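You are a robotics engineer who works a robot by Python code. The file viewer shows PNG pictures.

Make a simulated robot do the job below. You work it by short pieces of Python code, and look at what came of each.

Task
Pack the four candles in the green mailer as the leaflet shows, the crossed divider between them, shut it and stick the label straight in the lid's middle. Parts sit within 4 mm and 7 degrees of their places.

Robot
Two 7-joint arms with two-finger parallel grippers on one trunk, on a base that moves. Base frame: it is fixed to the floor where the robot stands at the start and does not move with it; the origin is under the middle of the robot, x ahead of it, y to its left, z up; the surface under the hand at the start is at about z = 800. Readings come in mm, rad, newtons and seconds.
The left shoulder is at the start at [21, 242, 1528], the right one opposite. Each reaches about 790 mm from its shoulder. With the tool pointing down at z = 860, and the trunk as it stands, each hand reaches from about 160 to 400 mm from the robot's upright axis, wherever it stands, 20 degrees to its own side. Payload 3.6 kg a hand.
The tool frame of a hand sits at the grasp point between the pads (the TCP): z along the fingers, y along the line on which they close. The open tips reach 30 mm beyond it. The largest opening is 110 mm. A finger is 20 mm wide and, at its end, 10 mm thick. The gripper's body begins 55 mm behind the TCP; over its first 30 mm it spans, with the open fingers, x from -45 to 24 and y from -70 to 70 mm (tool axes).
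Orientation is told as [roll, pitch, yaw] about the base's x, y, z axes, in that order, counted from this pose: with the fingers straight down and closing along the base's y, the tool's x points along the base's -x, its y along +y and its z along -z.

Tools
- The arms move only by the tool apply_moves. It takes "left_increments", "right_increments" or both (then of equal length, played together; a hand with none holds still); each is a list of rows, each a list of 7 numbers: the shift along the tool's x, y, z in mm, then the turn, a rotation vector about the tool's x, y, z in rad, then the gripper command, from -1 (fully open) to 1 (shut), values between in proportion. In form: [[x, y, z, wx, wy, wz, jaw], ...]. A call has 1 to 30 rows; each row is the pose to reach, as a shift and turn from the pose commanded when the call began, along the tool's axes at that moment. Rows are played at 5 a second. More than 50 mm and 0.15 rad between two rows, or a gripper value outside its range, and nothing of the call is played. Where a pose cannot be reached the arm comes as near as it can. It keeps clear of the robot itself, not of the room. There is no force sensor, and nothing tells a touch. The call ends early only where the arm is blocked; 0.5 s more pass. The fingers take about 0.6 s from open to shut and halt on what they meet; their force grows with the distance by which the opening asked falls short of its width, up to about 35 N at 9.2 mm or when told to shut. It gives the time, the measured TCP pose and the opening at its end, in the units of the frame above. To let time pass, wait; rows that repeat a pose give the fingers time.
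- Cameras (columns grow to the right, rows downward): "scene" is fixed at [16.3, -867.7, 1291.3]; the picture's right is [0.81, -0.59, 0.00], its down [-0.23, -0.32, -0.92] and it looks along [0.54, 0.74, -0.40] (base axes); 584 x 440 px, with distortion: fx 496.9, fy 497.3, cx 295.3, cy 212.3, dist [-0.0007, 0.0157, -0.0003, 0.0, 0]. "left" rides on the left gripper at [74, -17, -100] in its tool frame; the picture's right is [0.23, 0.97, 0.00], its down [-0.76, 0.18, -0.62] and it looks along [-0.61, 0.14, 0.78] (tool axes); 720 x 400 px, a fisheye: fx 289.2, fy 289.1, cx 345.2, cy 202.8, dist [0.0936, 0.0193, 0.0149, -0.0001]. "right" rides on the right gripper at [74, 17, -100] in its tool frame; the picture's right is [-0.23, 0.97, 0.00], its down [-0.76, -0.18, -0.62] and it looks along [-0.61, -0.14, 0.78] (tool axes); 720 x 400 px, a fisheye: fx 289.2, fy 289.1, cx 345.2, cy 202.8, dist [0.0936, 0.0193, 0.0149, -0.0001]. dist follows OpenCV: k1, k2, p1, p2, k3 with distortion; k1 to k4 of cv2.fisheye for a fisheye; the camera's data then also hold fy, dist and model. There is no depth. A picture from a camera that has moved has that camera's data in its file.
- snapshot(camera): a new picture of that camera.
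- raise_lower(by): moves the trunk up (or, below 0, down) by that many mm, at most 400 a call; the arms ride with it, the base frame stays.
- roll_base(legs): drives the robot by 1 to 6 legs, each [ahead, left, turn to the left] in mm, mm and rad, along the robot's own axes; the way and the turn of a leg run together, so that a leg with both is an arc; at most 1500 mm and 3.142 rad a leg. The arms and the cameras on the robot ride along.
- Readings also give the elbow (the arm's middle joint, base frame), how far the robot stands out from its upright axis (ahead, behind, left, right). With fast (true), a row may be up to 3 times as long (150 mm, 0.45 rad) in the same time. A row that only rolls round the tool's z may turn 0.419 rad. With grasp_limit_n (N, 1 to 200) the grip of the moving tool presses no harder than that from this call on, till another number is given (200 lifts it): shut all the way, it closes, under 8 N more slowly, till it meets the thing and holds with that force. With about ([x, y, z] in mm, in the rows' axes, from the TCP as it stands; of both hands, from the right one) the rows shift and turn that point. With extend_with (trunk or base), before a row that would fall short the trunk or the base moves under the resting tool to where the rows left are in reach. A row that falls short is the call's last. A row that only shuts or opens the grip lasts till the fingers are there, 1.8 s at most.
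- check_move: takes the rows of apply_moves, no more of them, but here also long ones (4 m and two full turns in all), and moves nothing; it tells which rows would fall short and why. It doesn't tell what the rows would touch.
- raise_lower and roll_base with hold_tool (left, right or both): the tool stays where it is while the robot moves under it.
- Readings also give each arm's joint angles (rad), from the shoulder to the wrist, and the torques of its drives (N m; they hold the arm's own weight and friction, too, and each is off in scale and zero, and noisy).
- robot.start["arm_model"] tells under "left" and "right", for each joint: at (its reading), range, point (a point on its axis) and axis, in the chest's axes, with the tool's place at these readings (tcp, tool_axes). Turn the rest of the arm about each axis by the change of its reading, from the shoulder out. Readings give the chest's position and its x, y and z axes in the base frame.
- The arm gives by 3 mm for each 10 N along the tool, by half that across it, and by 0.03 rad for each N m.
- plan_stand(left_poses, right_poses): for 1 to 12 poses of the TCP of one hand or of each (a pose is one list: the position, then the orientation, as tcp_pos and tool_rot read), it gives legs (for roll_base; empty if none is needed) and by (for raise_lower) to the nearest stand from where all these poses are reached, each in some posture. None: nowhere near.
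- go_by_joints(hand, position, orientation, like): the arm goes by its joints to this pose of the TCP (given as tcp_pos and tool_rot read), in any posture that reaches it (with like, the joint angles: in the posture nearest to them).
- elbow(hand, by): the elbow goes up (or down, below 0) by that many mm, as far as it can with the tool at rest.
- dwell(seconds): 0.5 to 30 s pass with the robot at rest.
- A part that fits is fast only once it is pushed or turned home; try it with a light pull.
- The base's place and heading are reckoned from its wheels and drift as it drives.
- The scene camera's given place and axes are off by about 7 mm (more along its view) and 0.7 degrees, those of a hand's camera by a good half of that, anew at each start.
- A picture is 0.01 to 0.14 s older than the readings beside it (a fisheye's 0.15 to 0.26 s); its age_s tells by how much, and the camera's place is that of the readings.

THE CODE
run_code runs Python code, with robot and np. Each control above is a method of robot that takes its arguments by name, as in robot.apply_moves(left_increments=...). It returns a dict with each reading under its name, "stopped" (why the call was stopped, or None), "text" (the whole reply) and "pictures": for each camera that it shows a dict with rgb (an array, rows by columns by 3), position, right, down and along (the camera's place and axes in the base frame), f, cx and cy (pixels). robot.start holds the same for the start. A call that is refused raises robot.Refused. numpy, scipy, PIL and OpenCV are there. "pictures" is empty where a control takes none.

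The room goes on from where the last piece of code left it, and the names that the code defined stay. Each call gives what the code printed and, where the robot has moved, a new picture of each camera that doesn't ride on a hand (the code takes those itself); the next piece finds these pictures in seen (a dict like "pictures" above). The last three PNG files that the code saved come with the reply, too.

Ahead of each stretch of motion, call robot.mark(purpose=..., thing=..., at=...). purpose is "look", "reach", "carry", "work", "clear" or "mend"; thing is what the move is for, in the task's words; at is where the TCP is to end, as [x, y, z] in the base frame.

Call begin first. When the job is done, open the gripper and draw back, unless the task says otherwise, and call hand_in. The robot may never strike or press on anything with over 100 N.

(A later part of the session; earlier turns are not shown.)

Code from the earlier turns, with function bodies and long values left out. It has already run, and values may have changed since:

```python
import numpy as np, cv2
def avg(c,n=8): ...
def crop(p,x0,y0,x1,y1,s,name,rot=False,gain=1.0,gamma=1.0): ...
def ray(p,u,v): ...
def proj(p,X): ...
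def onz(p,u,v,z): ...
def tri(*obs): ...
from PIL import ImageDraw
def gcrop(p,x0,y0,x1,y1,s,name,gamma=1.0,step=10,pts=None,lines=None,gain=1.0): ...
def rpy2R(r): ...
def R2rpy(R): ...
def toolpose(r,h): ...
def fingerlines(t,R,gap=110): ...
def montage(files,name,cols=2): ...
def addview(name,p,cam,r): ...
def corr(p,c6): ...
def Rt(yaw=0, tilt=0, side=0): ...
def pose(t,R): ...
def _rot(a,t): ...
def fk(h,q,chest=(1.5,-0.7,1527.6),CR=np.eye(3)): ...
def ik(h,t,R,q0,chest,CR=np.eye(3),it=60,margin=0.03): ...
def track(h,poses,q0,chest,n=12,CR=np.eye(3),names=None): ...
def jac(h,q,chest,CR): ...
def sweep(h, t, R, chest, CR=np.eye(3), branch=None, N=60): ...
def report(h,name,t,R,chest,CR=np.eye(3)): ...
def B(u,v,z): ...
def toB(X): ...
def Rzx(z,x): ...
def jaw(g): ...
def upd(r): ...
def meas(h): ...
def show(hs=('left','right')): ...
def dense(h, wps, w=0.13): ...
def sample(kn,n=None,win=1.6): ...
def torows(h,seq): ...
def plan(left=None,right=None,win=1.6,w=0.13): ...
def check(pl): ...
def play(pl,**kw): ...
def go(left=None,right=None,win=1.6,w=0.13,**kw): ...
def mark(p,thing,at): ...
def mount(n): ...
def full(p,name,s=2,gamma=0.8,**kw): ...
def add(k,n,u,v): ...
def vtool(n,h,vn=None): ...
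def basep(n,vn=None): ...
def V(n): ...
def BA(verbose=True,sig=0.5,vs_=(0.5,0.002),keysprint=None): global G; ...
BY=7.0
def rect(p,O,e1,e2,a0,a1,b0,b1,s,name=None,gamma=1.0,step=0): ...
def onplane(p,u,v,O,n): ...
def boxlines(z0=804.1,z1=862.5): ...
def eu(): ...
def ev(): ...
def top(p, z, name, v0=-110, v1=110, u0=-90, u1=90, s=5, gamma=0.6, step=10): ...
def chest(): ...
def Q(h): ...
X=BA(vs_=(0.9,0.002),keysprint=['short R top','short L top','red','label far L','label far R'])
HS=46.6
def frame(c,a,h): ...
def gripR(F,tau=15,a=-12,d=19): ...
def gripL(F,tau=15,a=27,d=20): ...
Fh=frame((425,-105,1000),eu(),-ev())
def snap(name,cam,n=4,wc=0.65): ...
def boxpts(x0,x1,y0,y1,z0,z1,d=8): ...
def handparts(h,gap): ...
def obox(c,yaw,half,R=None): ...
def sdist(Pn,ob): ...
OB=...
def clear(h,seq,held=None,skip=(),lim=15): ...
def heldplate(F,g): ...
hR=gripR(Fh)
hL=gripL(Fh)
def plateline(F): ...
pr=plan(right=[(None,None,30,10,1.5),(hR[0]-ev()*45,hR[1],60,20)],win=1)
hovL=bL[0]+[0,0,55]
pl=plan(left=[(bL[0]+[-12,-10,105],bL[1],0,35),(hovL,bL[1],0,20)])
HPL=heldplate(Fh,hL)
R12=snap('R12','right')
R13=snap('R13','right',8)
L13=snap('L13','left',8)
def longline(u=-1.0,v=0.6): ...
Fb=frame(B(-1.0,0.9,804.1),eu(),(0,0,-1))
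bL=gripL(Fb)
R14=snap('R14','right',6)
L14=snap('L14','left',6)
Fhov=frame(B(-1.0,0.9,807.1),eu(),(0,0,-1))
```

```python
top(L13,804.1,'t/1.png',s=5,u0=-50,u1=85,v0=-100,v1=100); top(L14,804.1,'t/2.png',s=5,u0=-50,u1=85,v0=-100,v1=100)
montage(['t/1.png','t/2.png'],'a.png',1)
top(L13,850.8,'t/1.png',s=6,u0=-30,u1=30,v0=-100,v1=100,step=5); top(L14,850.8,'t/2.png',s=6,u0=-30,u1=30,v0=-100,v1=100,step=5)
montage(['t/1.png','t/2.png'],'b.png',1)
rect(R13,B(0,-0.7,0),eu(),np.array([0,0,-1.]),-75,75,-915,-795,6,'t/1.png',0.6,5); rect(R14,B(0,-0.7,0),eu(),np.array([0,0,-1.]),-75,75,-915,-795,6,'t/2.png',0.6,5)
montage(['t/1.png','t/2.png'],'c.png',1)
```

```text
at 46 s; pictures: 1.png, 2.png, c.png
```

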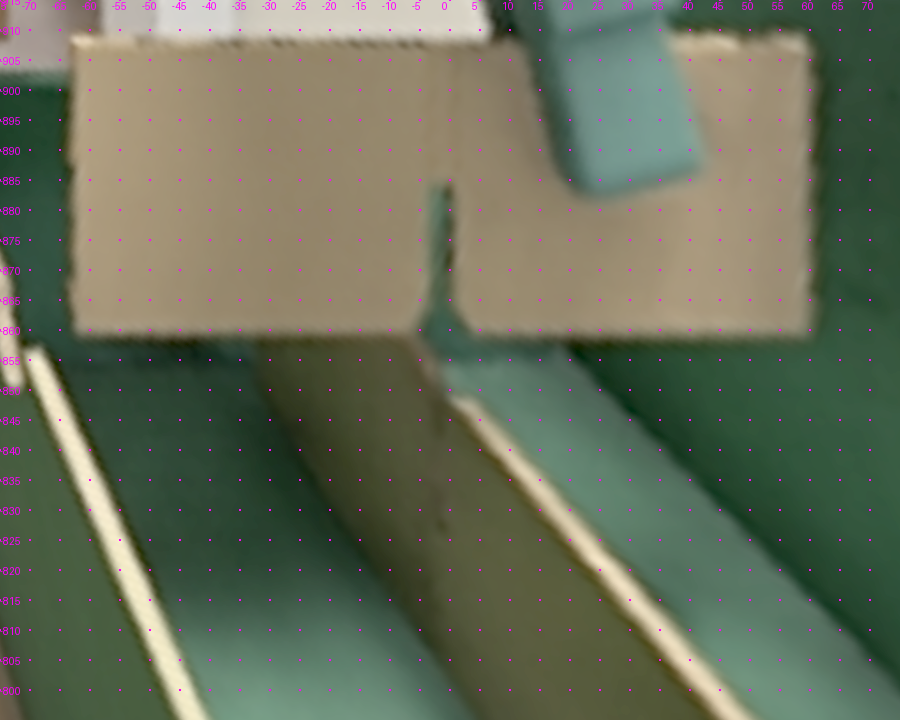

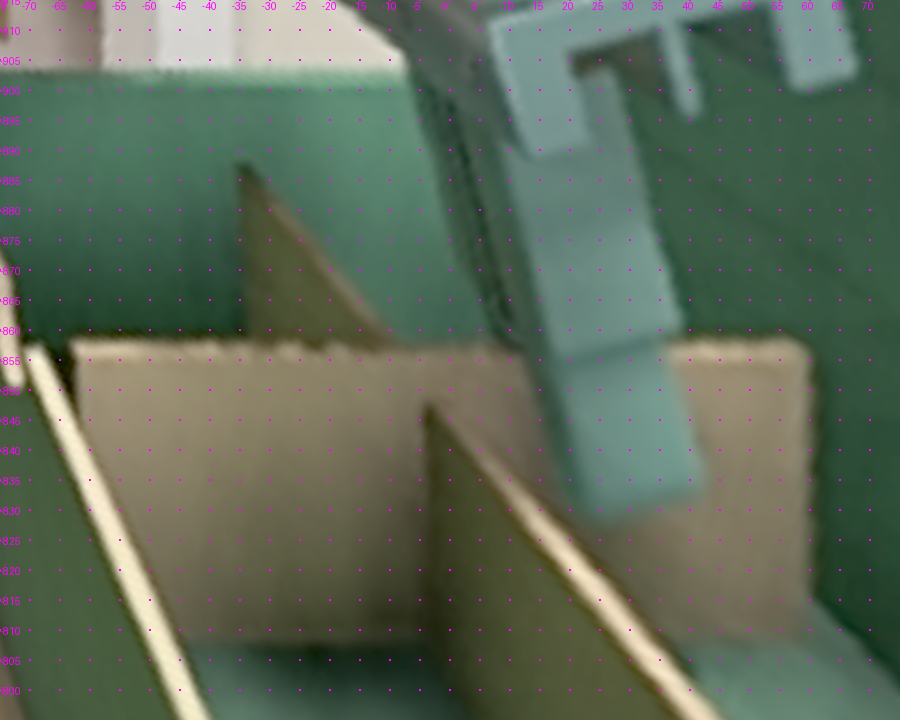

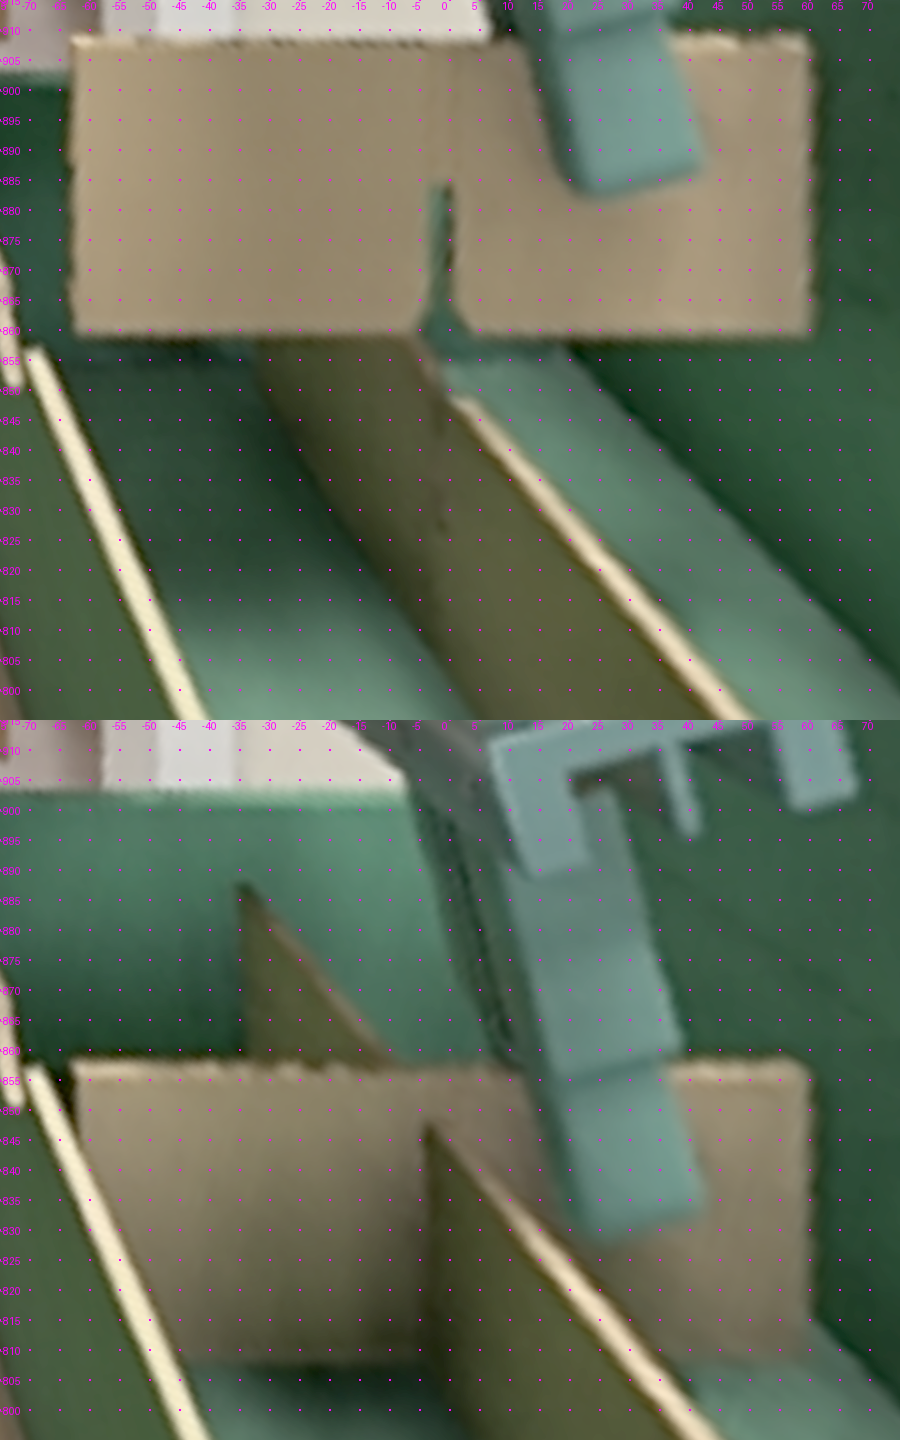

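View /workdir/runs/start0/a.png

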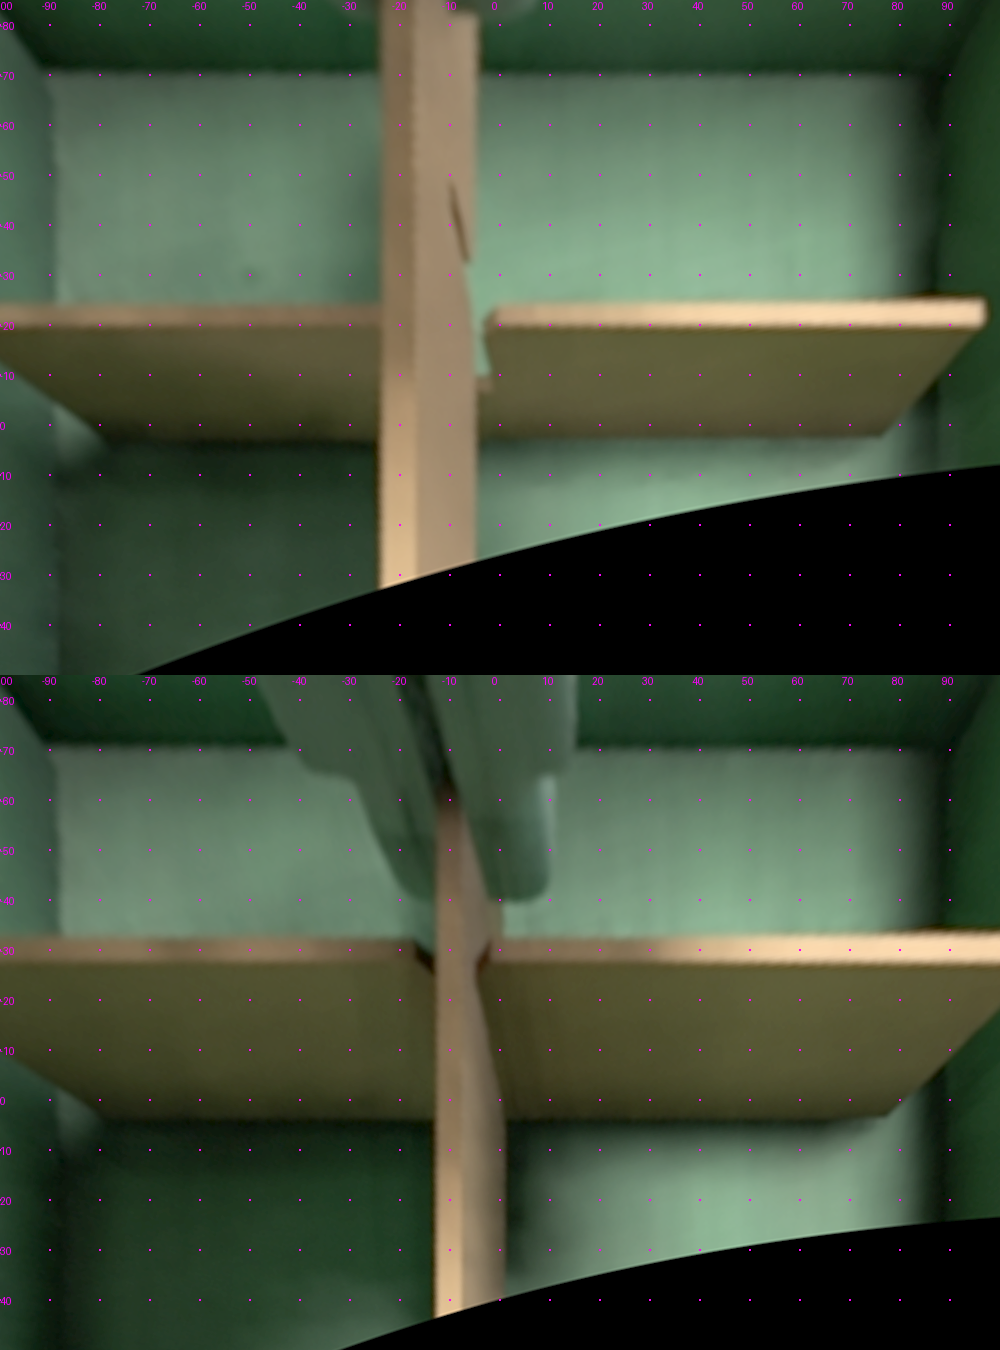

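View /workdir/runs/start0/b.png

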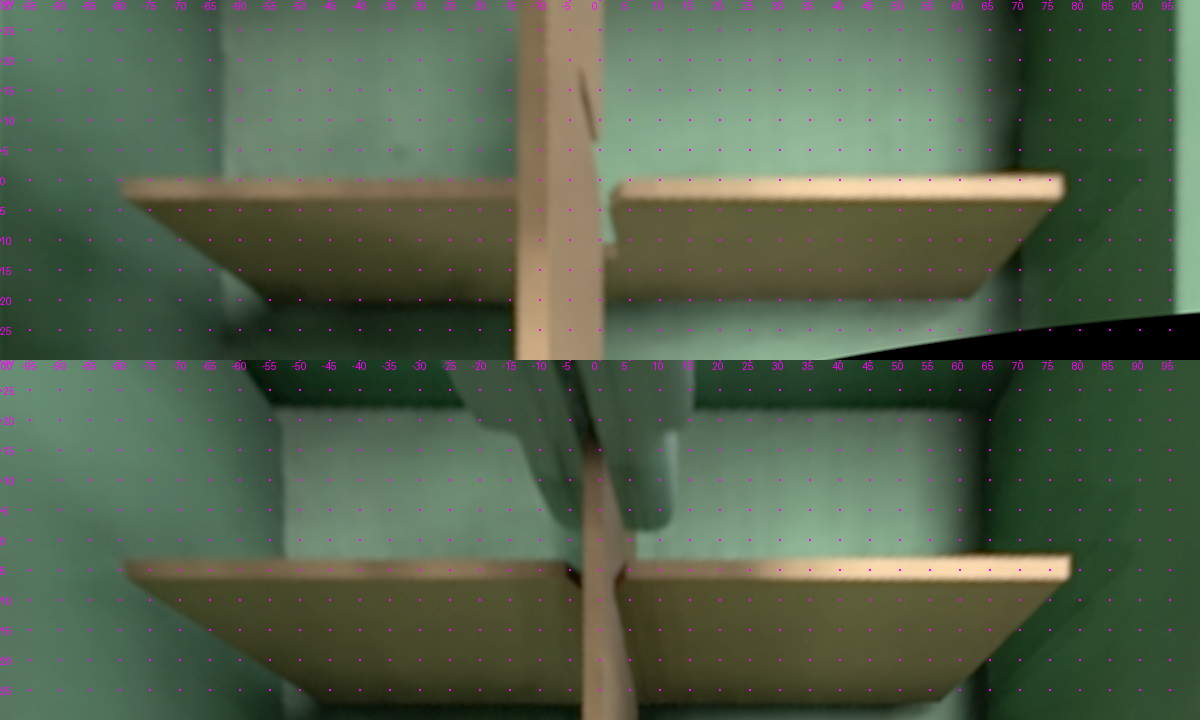

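```python
seat=bL[0]+2.0*eu()+[0,0,-1.6]
mark('work','short divider (press home)',seat)
go(left=[(bL[0]+2.0*eu()+[0,0,1.5],bL[1],0,2),(seat,bL[1],0,2)],win=1)
R15=snap('R15','right',6); L15=snap('L15','left',6)
top(L15,804.1,'t/1.bmp',s=6,u0=-40,u1=85,v0=-100,v1=100); top(L15,851.5,'t/2.bmp',s=6,u0=-30,u1=30,v0=-100,v1=100,step=5)
montage(['t/1.bmp','t/2.bmp'],'a.png',1)
_=rect(R15,B(0,-0.7,0),eu(),np.array([0,0,-1.]),-75,75,-915,-795,6,'b.png',0.6,5)
```

```text
left tcp [452.9  51.6 859.6] B [ 20.93   0.6  859.6 ] rpy [ -0.17 -14.84   7.16] gap 1.7 | err [ 0.73 -0.21  1.52] [-0.18  0.14  0.12]
   q [ 1.08  0.34 -1.23  1.9   1.54 -2.25  2.25] elbow [327.5, 320.8, 988.4] tq [ 9.37 -0.42  5.27  3.14 -0.01  0.06 -0.06]
t 46.6 chest [59.9, -0.8, 1168.3] stopped None
at 47 s; pictures: scene, a.png, b.png
```

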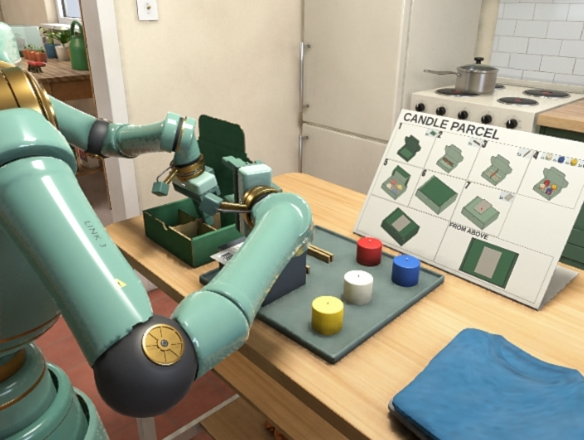

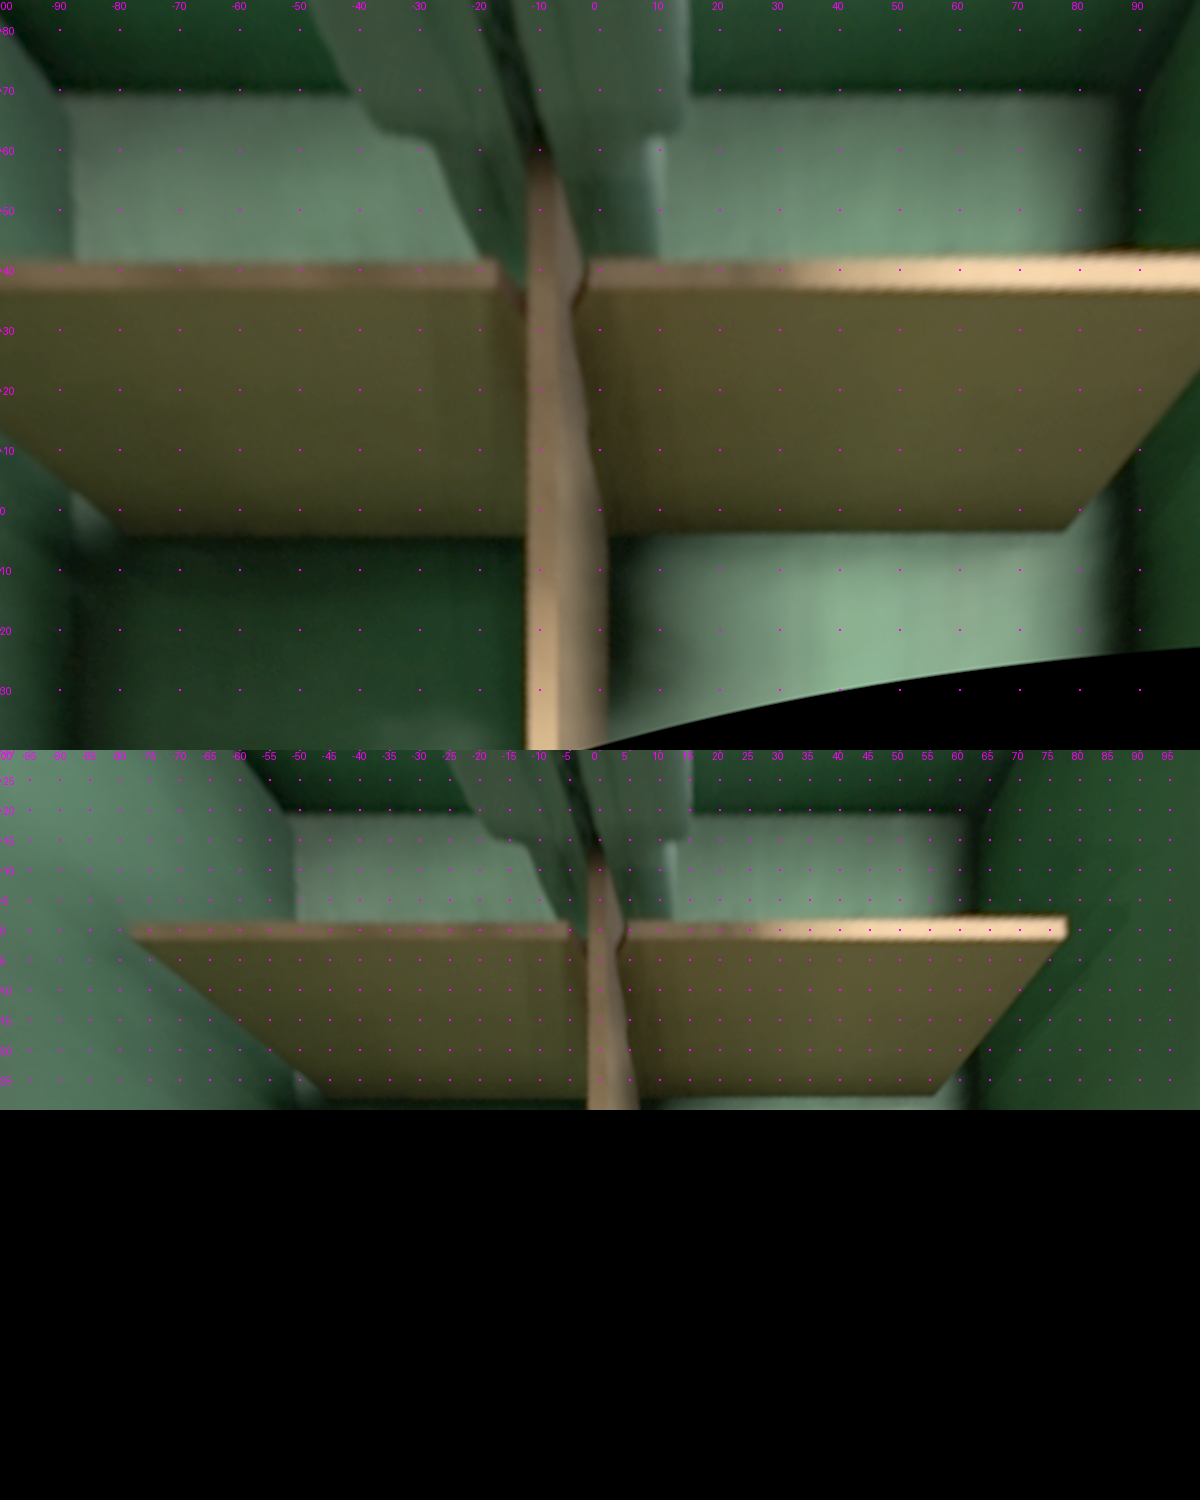

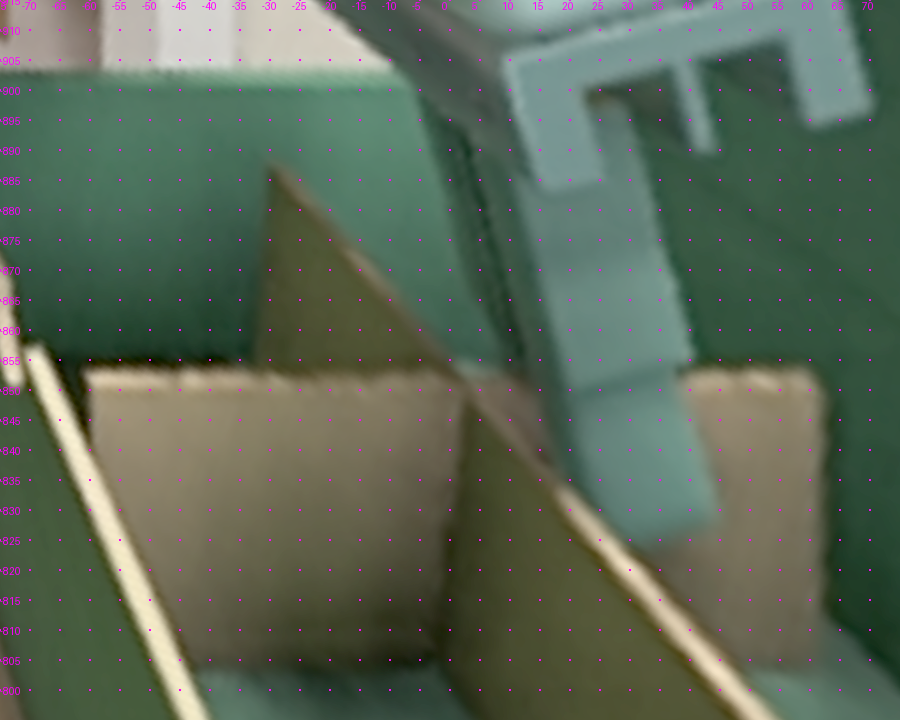

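```python
s2=bL[0]+0.7*eu()+[0,0,-0.9]
mark('clear','crossed divider',s2+[-12,0,60])
go(left=[(s2,bL[1],0,1),(None,None,0,1,1),(None,None,16,10,2),(None,None,16,10,1),(s2+[0,0,30],None,16,15),(s2+[-12,0,65],None,16,25)],win=1)
R16=snap('R16','right',6); L16=snap('L16','left',6)
top(L16,804.1,'t/1.bmp',s=6,u0=-40,u1=85,v0=-100,v1=100); top(L16,851.5,'t/2.bmp',s=6,u0=-40,u1=85,v0=-100,v1=100,step=5)
montage(['t/1.bmp','t/2.bmp'],'a.png',1)
_=rect(R16,B(0,-0.7,0),eu(),np.array([0,0,-1.]),-75,75,-915,-795,6,'b.png',0.6,5)
```

```text
left tcp [438.5  52.  924.7] B [  6.69   2.76 924.7 ] rpy [  0.11 -14.78   6.82] gap 15.4 | err [-0.38  0.35  0.92] [ 0.08  0.23 -0.15]
   q [ 1.27  0.36 -1.27  2.01  1.85 -2.38  2.48] elbow [354.4, 324.9, 1041.6] tq [12.   -1.53  6.74  2.11 -0.19 -0.09 -0.01]
t 49.5 chest [60.0, -0.7, 1168.1] stopped None
at 49 s; pictures: scene, a.png, b.png
```

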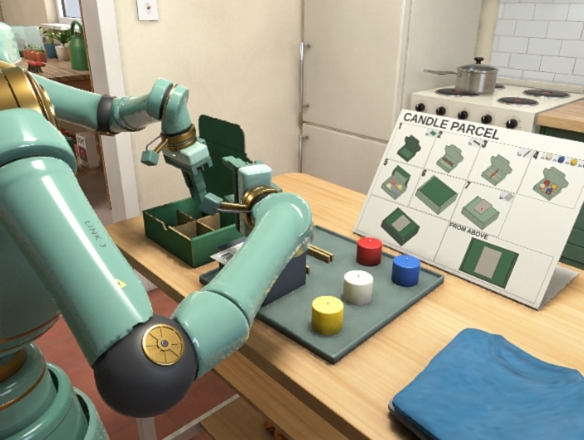

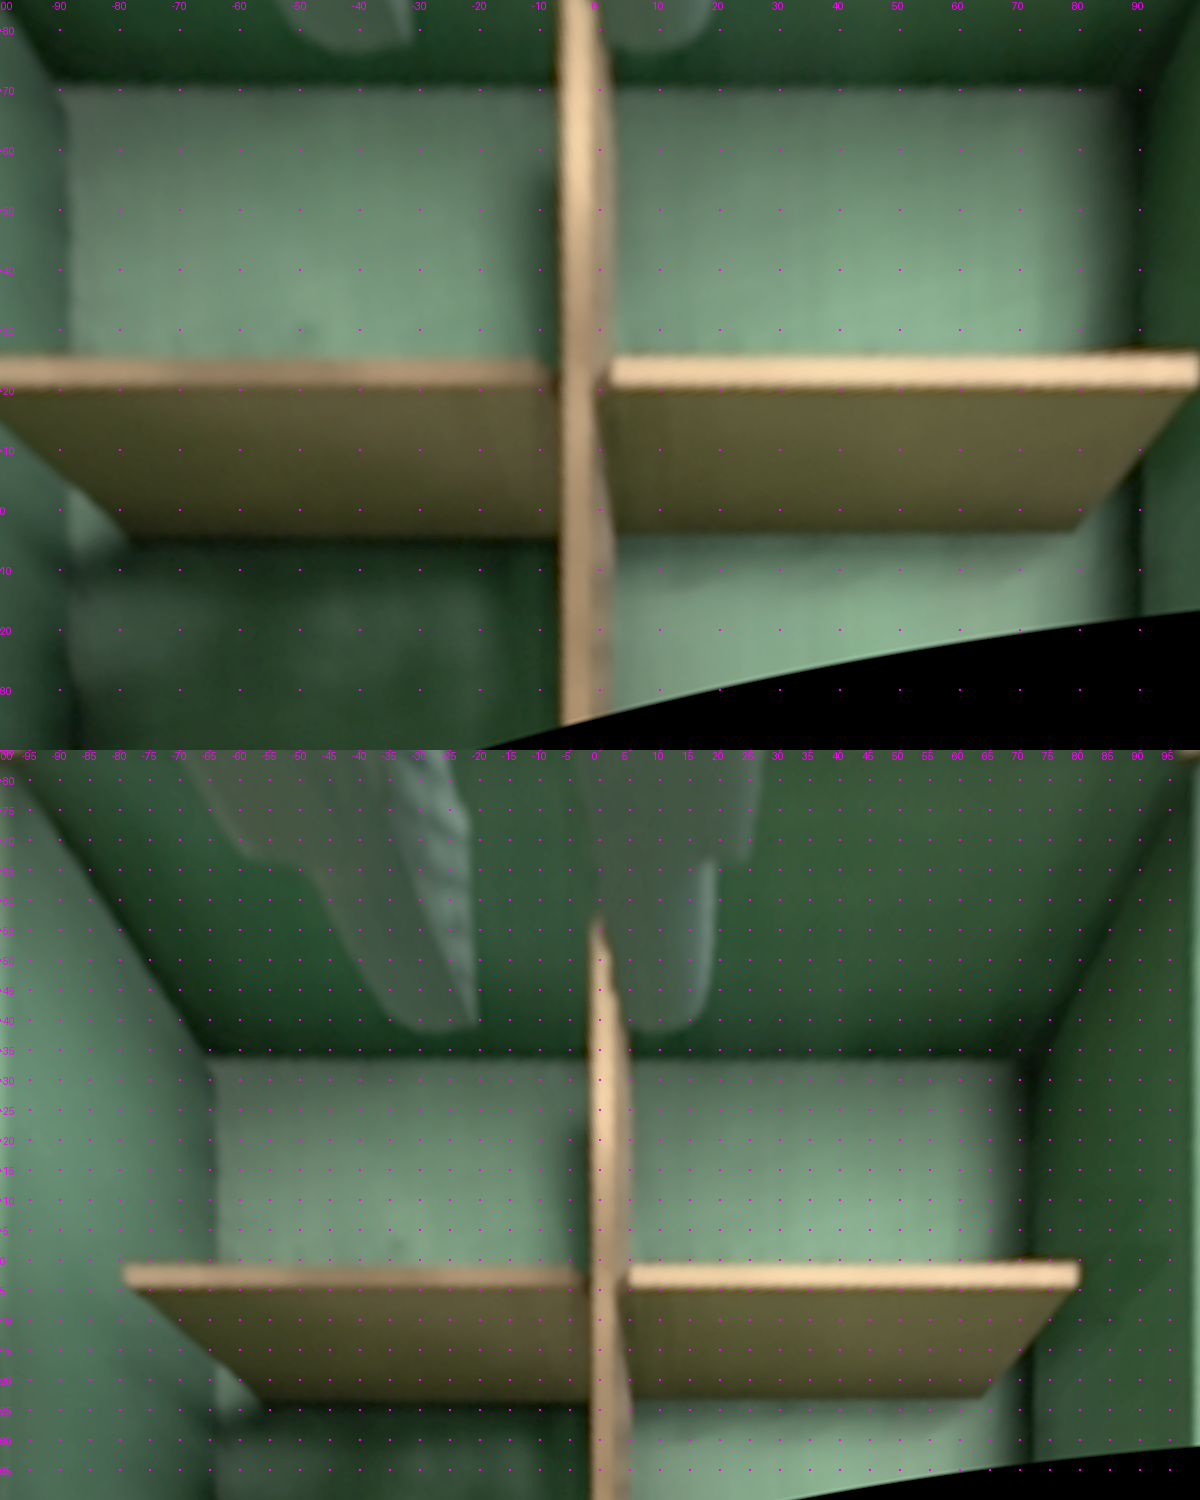

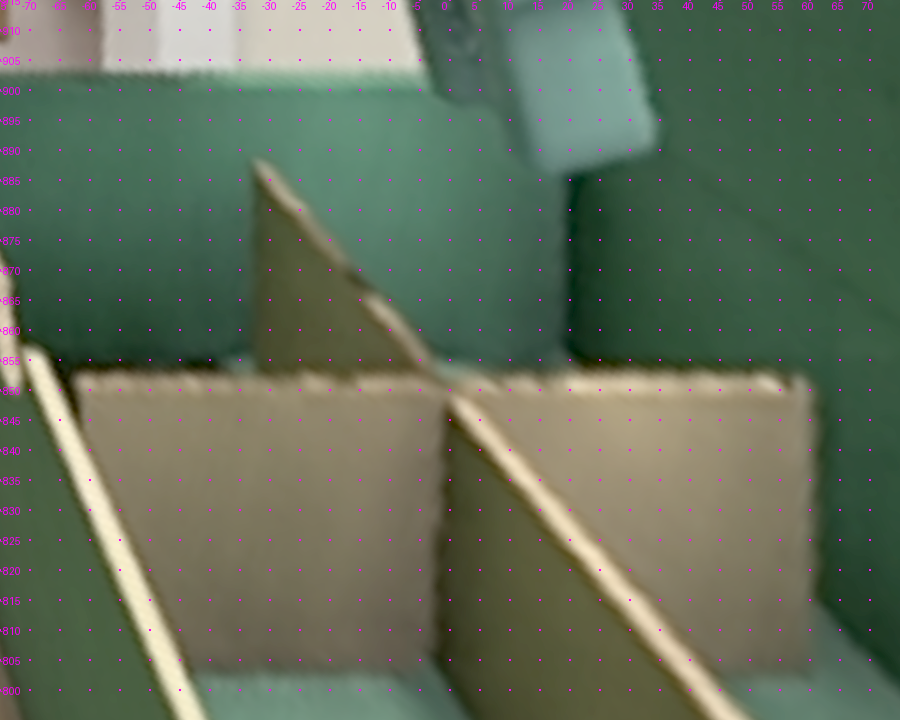

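```python
def circ(c,r,z,n=24): return [np.array([c[0]+r*np.cos(a),c[1]+r*np.sin(a),z]) for a in np.linspace(0,2*np.pi,n+1)]
S,Lc,Rc,R3,R8=V('S0'),V('L0'),V('R0'),V('R3'),V('R8')
Ls=[circ(X[k],25,z) for k in('red','blue','white','yellow') for z in(848.5,807)]
gcrop(S,300,225,430,345,7,'t/1.bmp',lines=Ls); gcrop(R8,10,10,170,150,6,'t/2.bmp',lines=Ls); gcrop(Rc,285,40,445,215,5,'t/3.bmp',lines=Ls); gcrop(R3,90,0,250,110,6,'t/4.bmp',lines=Ls)
montage(['t/1.bmp','t/2.bmp','t/3.bmp','t/4.bmp'],'a.png')
```

```text
at 49 s; pictures: a.png
```

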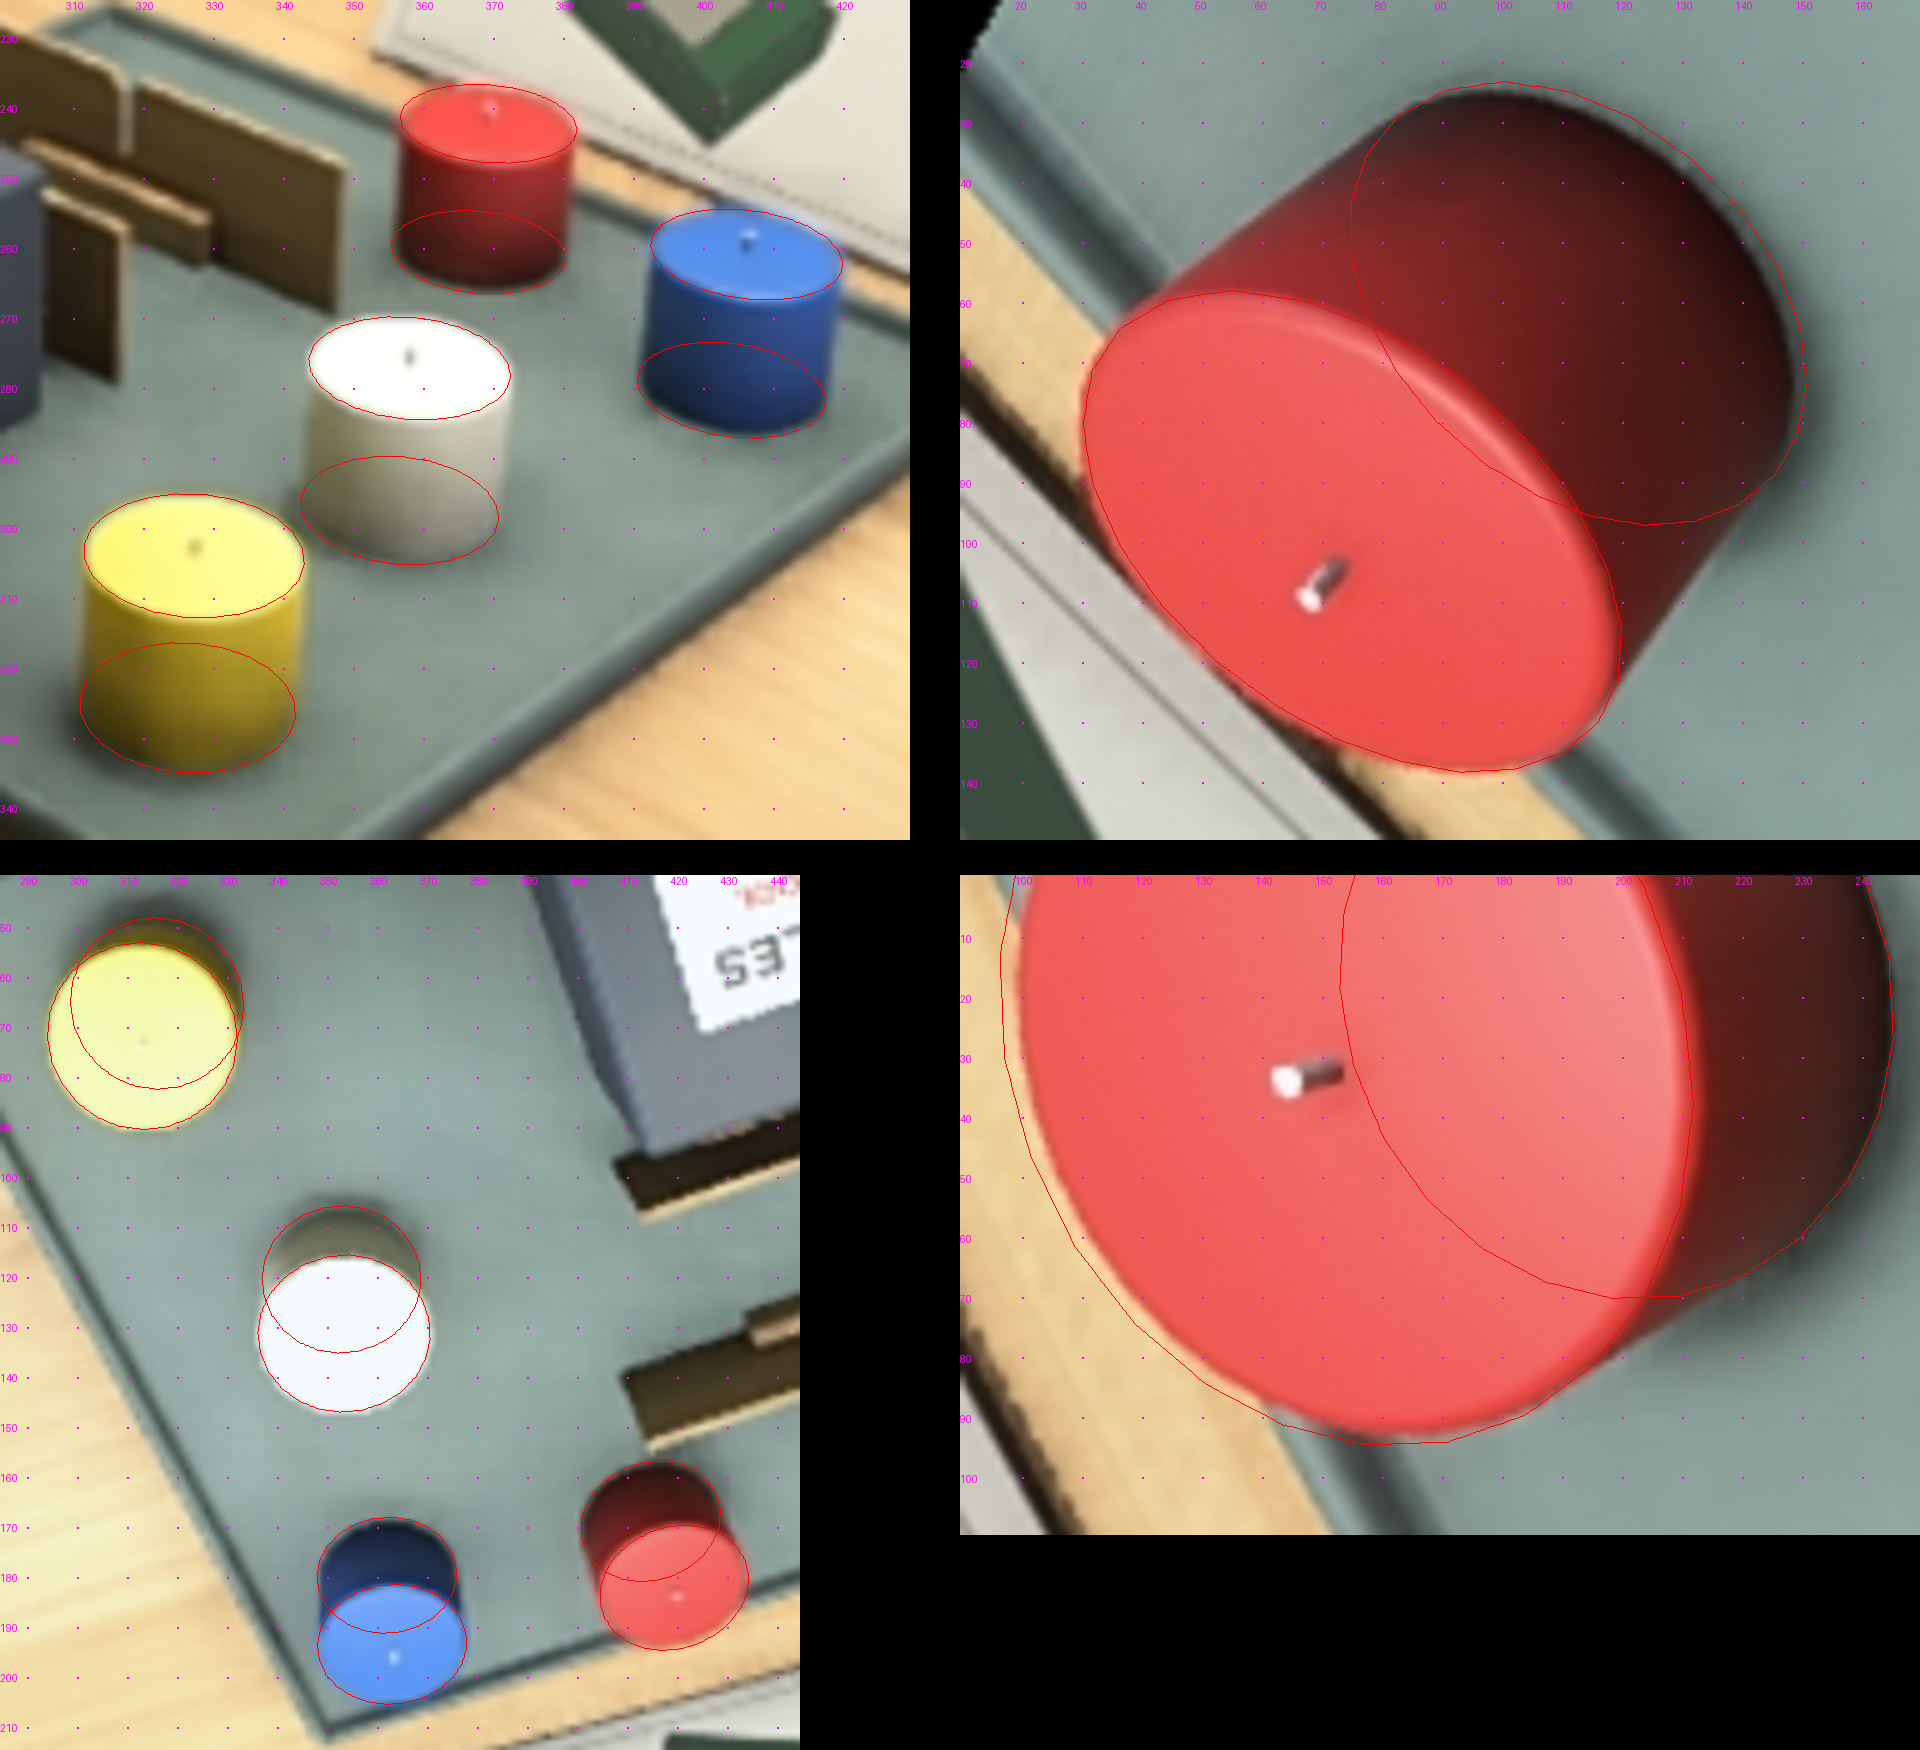

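```python
RC=Rt(7,15)
def gripC(c,ztop): return np.array([c[0],c[1],ztop+12])-5.5*eu()
def earpose(side,th,r=30,z=950,tilt=45,off=0,cu=73.3,cv=87.3):
    a=np.radians(th); e=-np.sin(a)*eu()+side*np.cos(a)*ev(); n=-np.cos(a)*eu()-side*np.sin(a)*ev(); Z=np.array([0,0,1.]); s,k=np.sin(np.radians(tilt)),np.cos(np.radians(tilt))
    R=Rzx(-e*s-Z*k,e*k-Z*s); return B(cu,side*cv,z)+e*r+n*off-30*R[:,2],R
wL=earpose(1,0,r=78)
gw=gripC(X['white'],848)
OB['short']=obox(B(0,0,827.5),BY,(61,1.6,23.4))
pl=plan(left=[(B(5,80,965),Rt(-25,25),20,35),(B(45,185,975),Rt(-70,40),20,35),(wL[0],wL[1],20,25)],right=[(gw+[-25,5,110],RC,68,40),(gw+[0,0,35],RC,68,25)])
clear('left',pl['left']); clear('right',pl['right']); check(pl)
```

```text
left 17 rows; near: {('f1', 'ears'): (8.5, 11)}
right 17 rows; near: {}
17 rows: every row is in reach
at 49 s; pictures: scene
```

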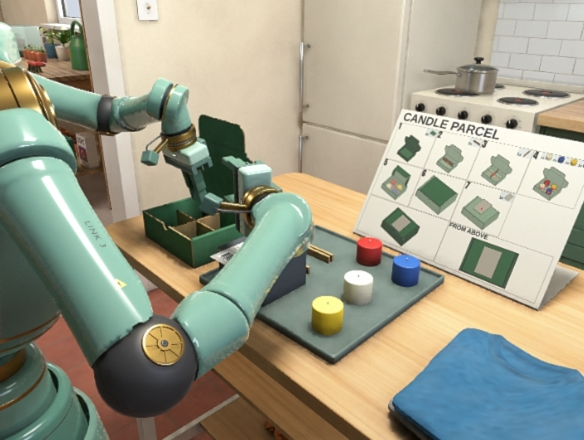

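```python
pl=plan(left=[(B(0,85,965),Rt(-25,25),20,35),(B(35,190,975),Rt(-70,40),20,35),(wL[0],wL[1],20,25)],right=[(gw+[-25,5,110],RC,68,40),(gw+[0,0,35],RC,68,25)])
clear('left',pl['left'])
mark('reach','white candle',gw)
play(pl); show()
R17=snap('R17','right'); L17=snap('L17','left')
def ctop(p,c,z,name,s=10,half=40):
    im=rect(p,np.array([c[0],c[1],z]),-ev(),-eu(),-half,half,-half,half,s,None,0.9,5); d=ImageDraw.Draw(im)
    d.ellipse([(half-25)*s,(half-25)*s,(half+25)*s,(half+25)*s],outline=(255,0,0)); im.save(name)
ctop(R17,X['white'],848,'t/1.bmp'); ctop(R17,X['blue'],848,'t/2.bmp'); montage(['t/1.bmp','t/2.bmp'],'a.png'); full(R17,'b.png'); full(L17,'c.png',gamma=0.6)
```

```text
left 17 rows; near: {}
left tcp [481.7 242.6 971.1] B [ 72.79 186.67 971.1 ] rpy [  0.06 -45.09 -83.31] gap 19.6 | err [-0.52  0.09 -0.11] [-0.09 -0.05 -0.27]
   q [ 0.69  0.78 -0.24  1.83  2.25 -1.96 -0.22] elbow [219.6, 456.3, 981.4] tq [9.49 6.24 6.12 3.74 0.39 0.75 0.05]
right tcp [ 549.9 -332.8  893. ] B [  70.36 -392.75  893.  ] rpy [  0.   -14.84   7.16] gap 68.7 | err [-0.05 -2.02 -2.  ] [-0.02  0.16  0.16]
   q [ 1.06  0.94 -0.91  1.7   1.63 -1.77  1.02] elbow [250.6, -479.4, 1049.9] tq [13.11  5.72  7.06  3.22 -0.22  0.07  0.01]
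t 53.2 chest [59.6, -0.1, 1166.7] stopped None
at 53 s; pictures: scene, a.png, b.png, c.png
```

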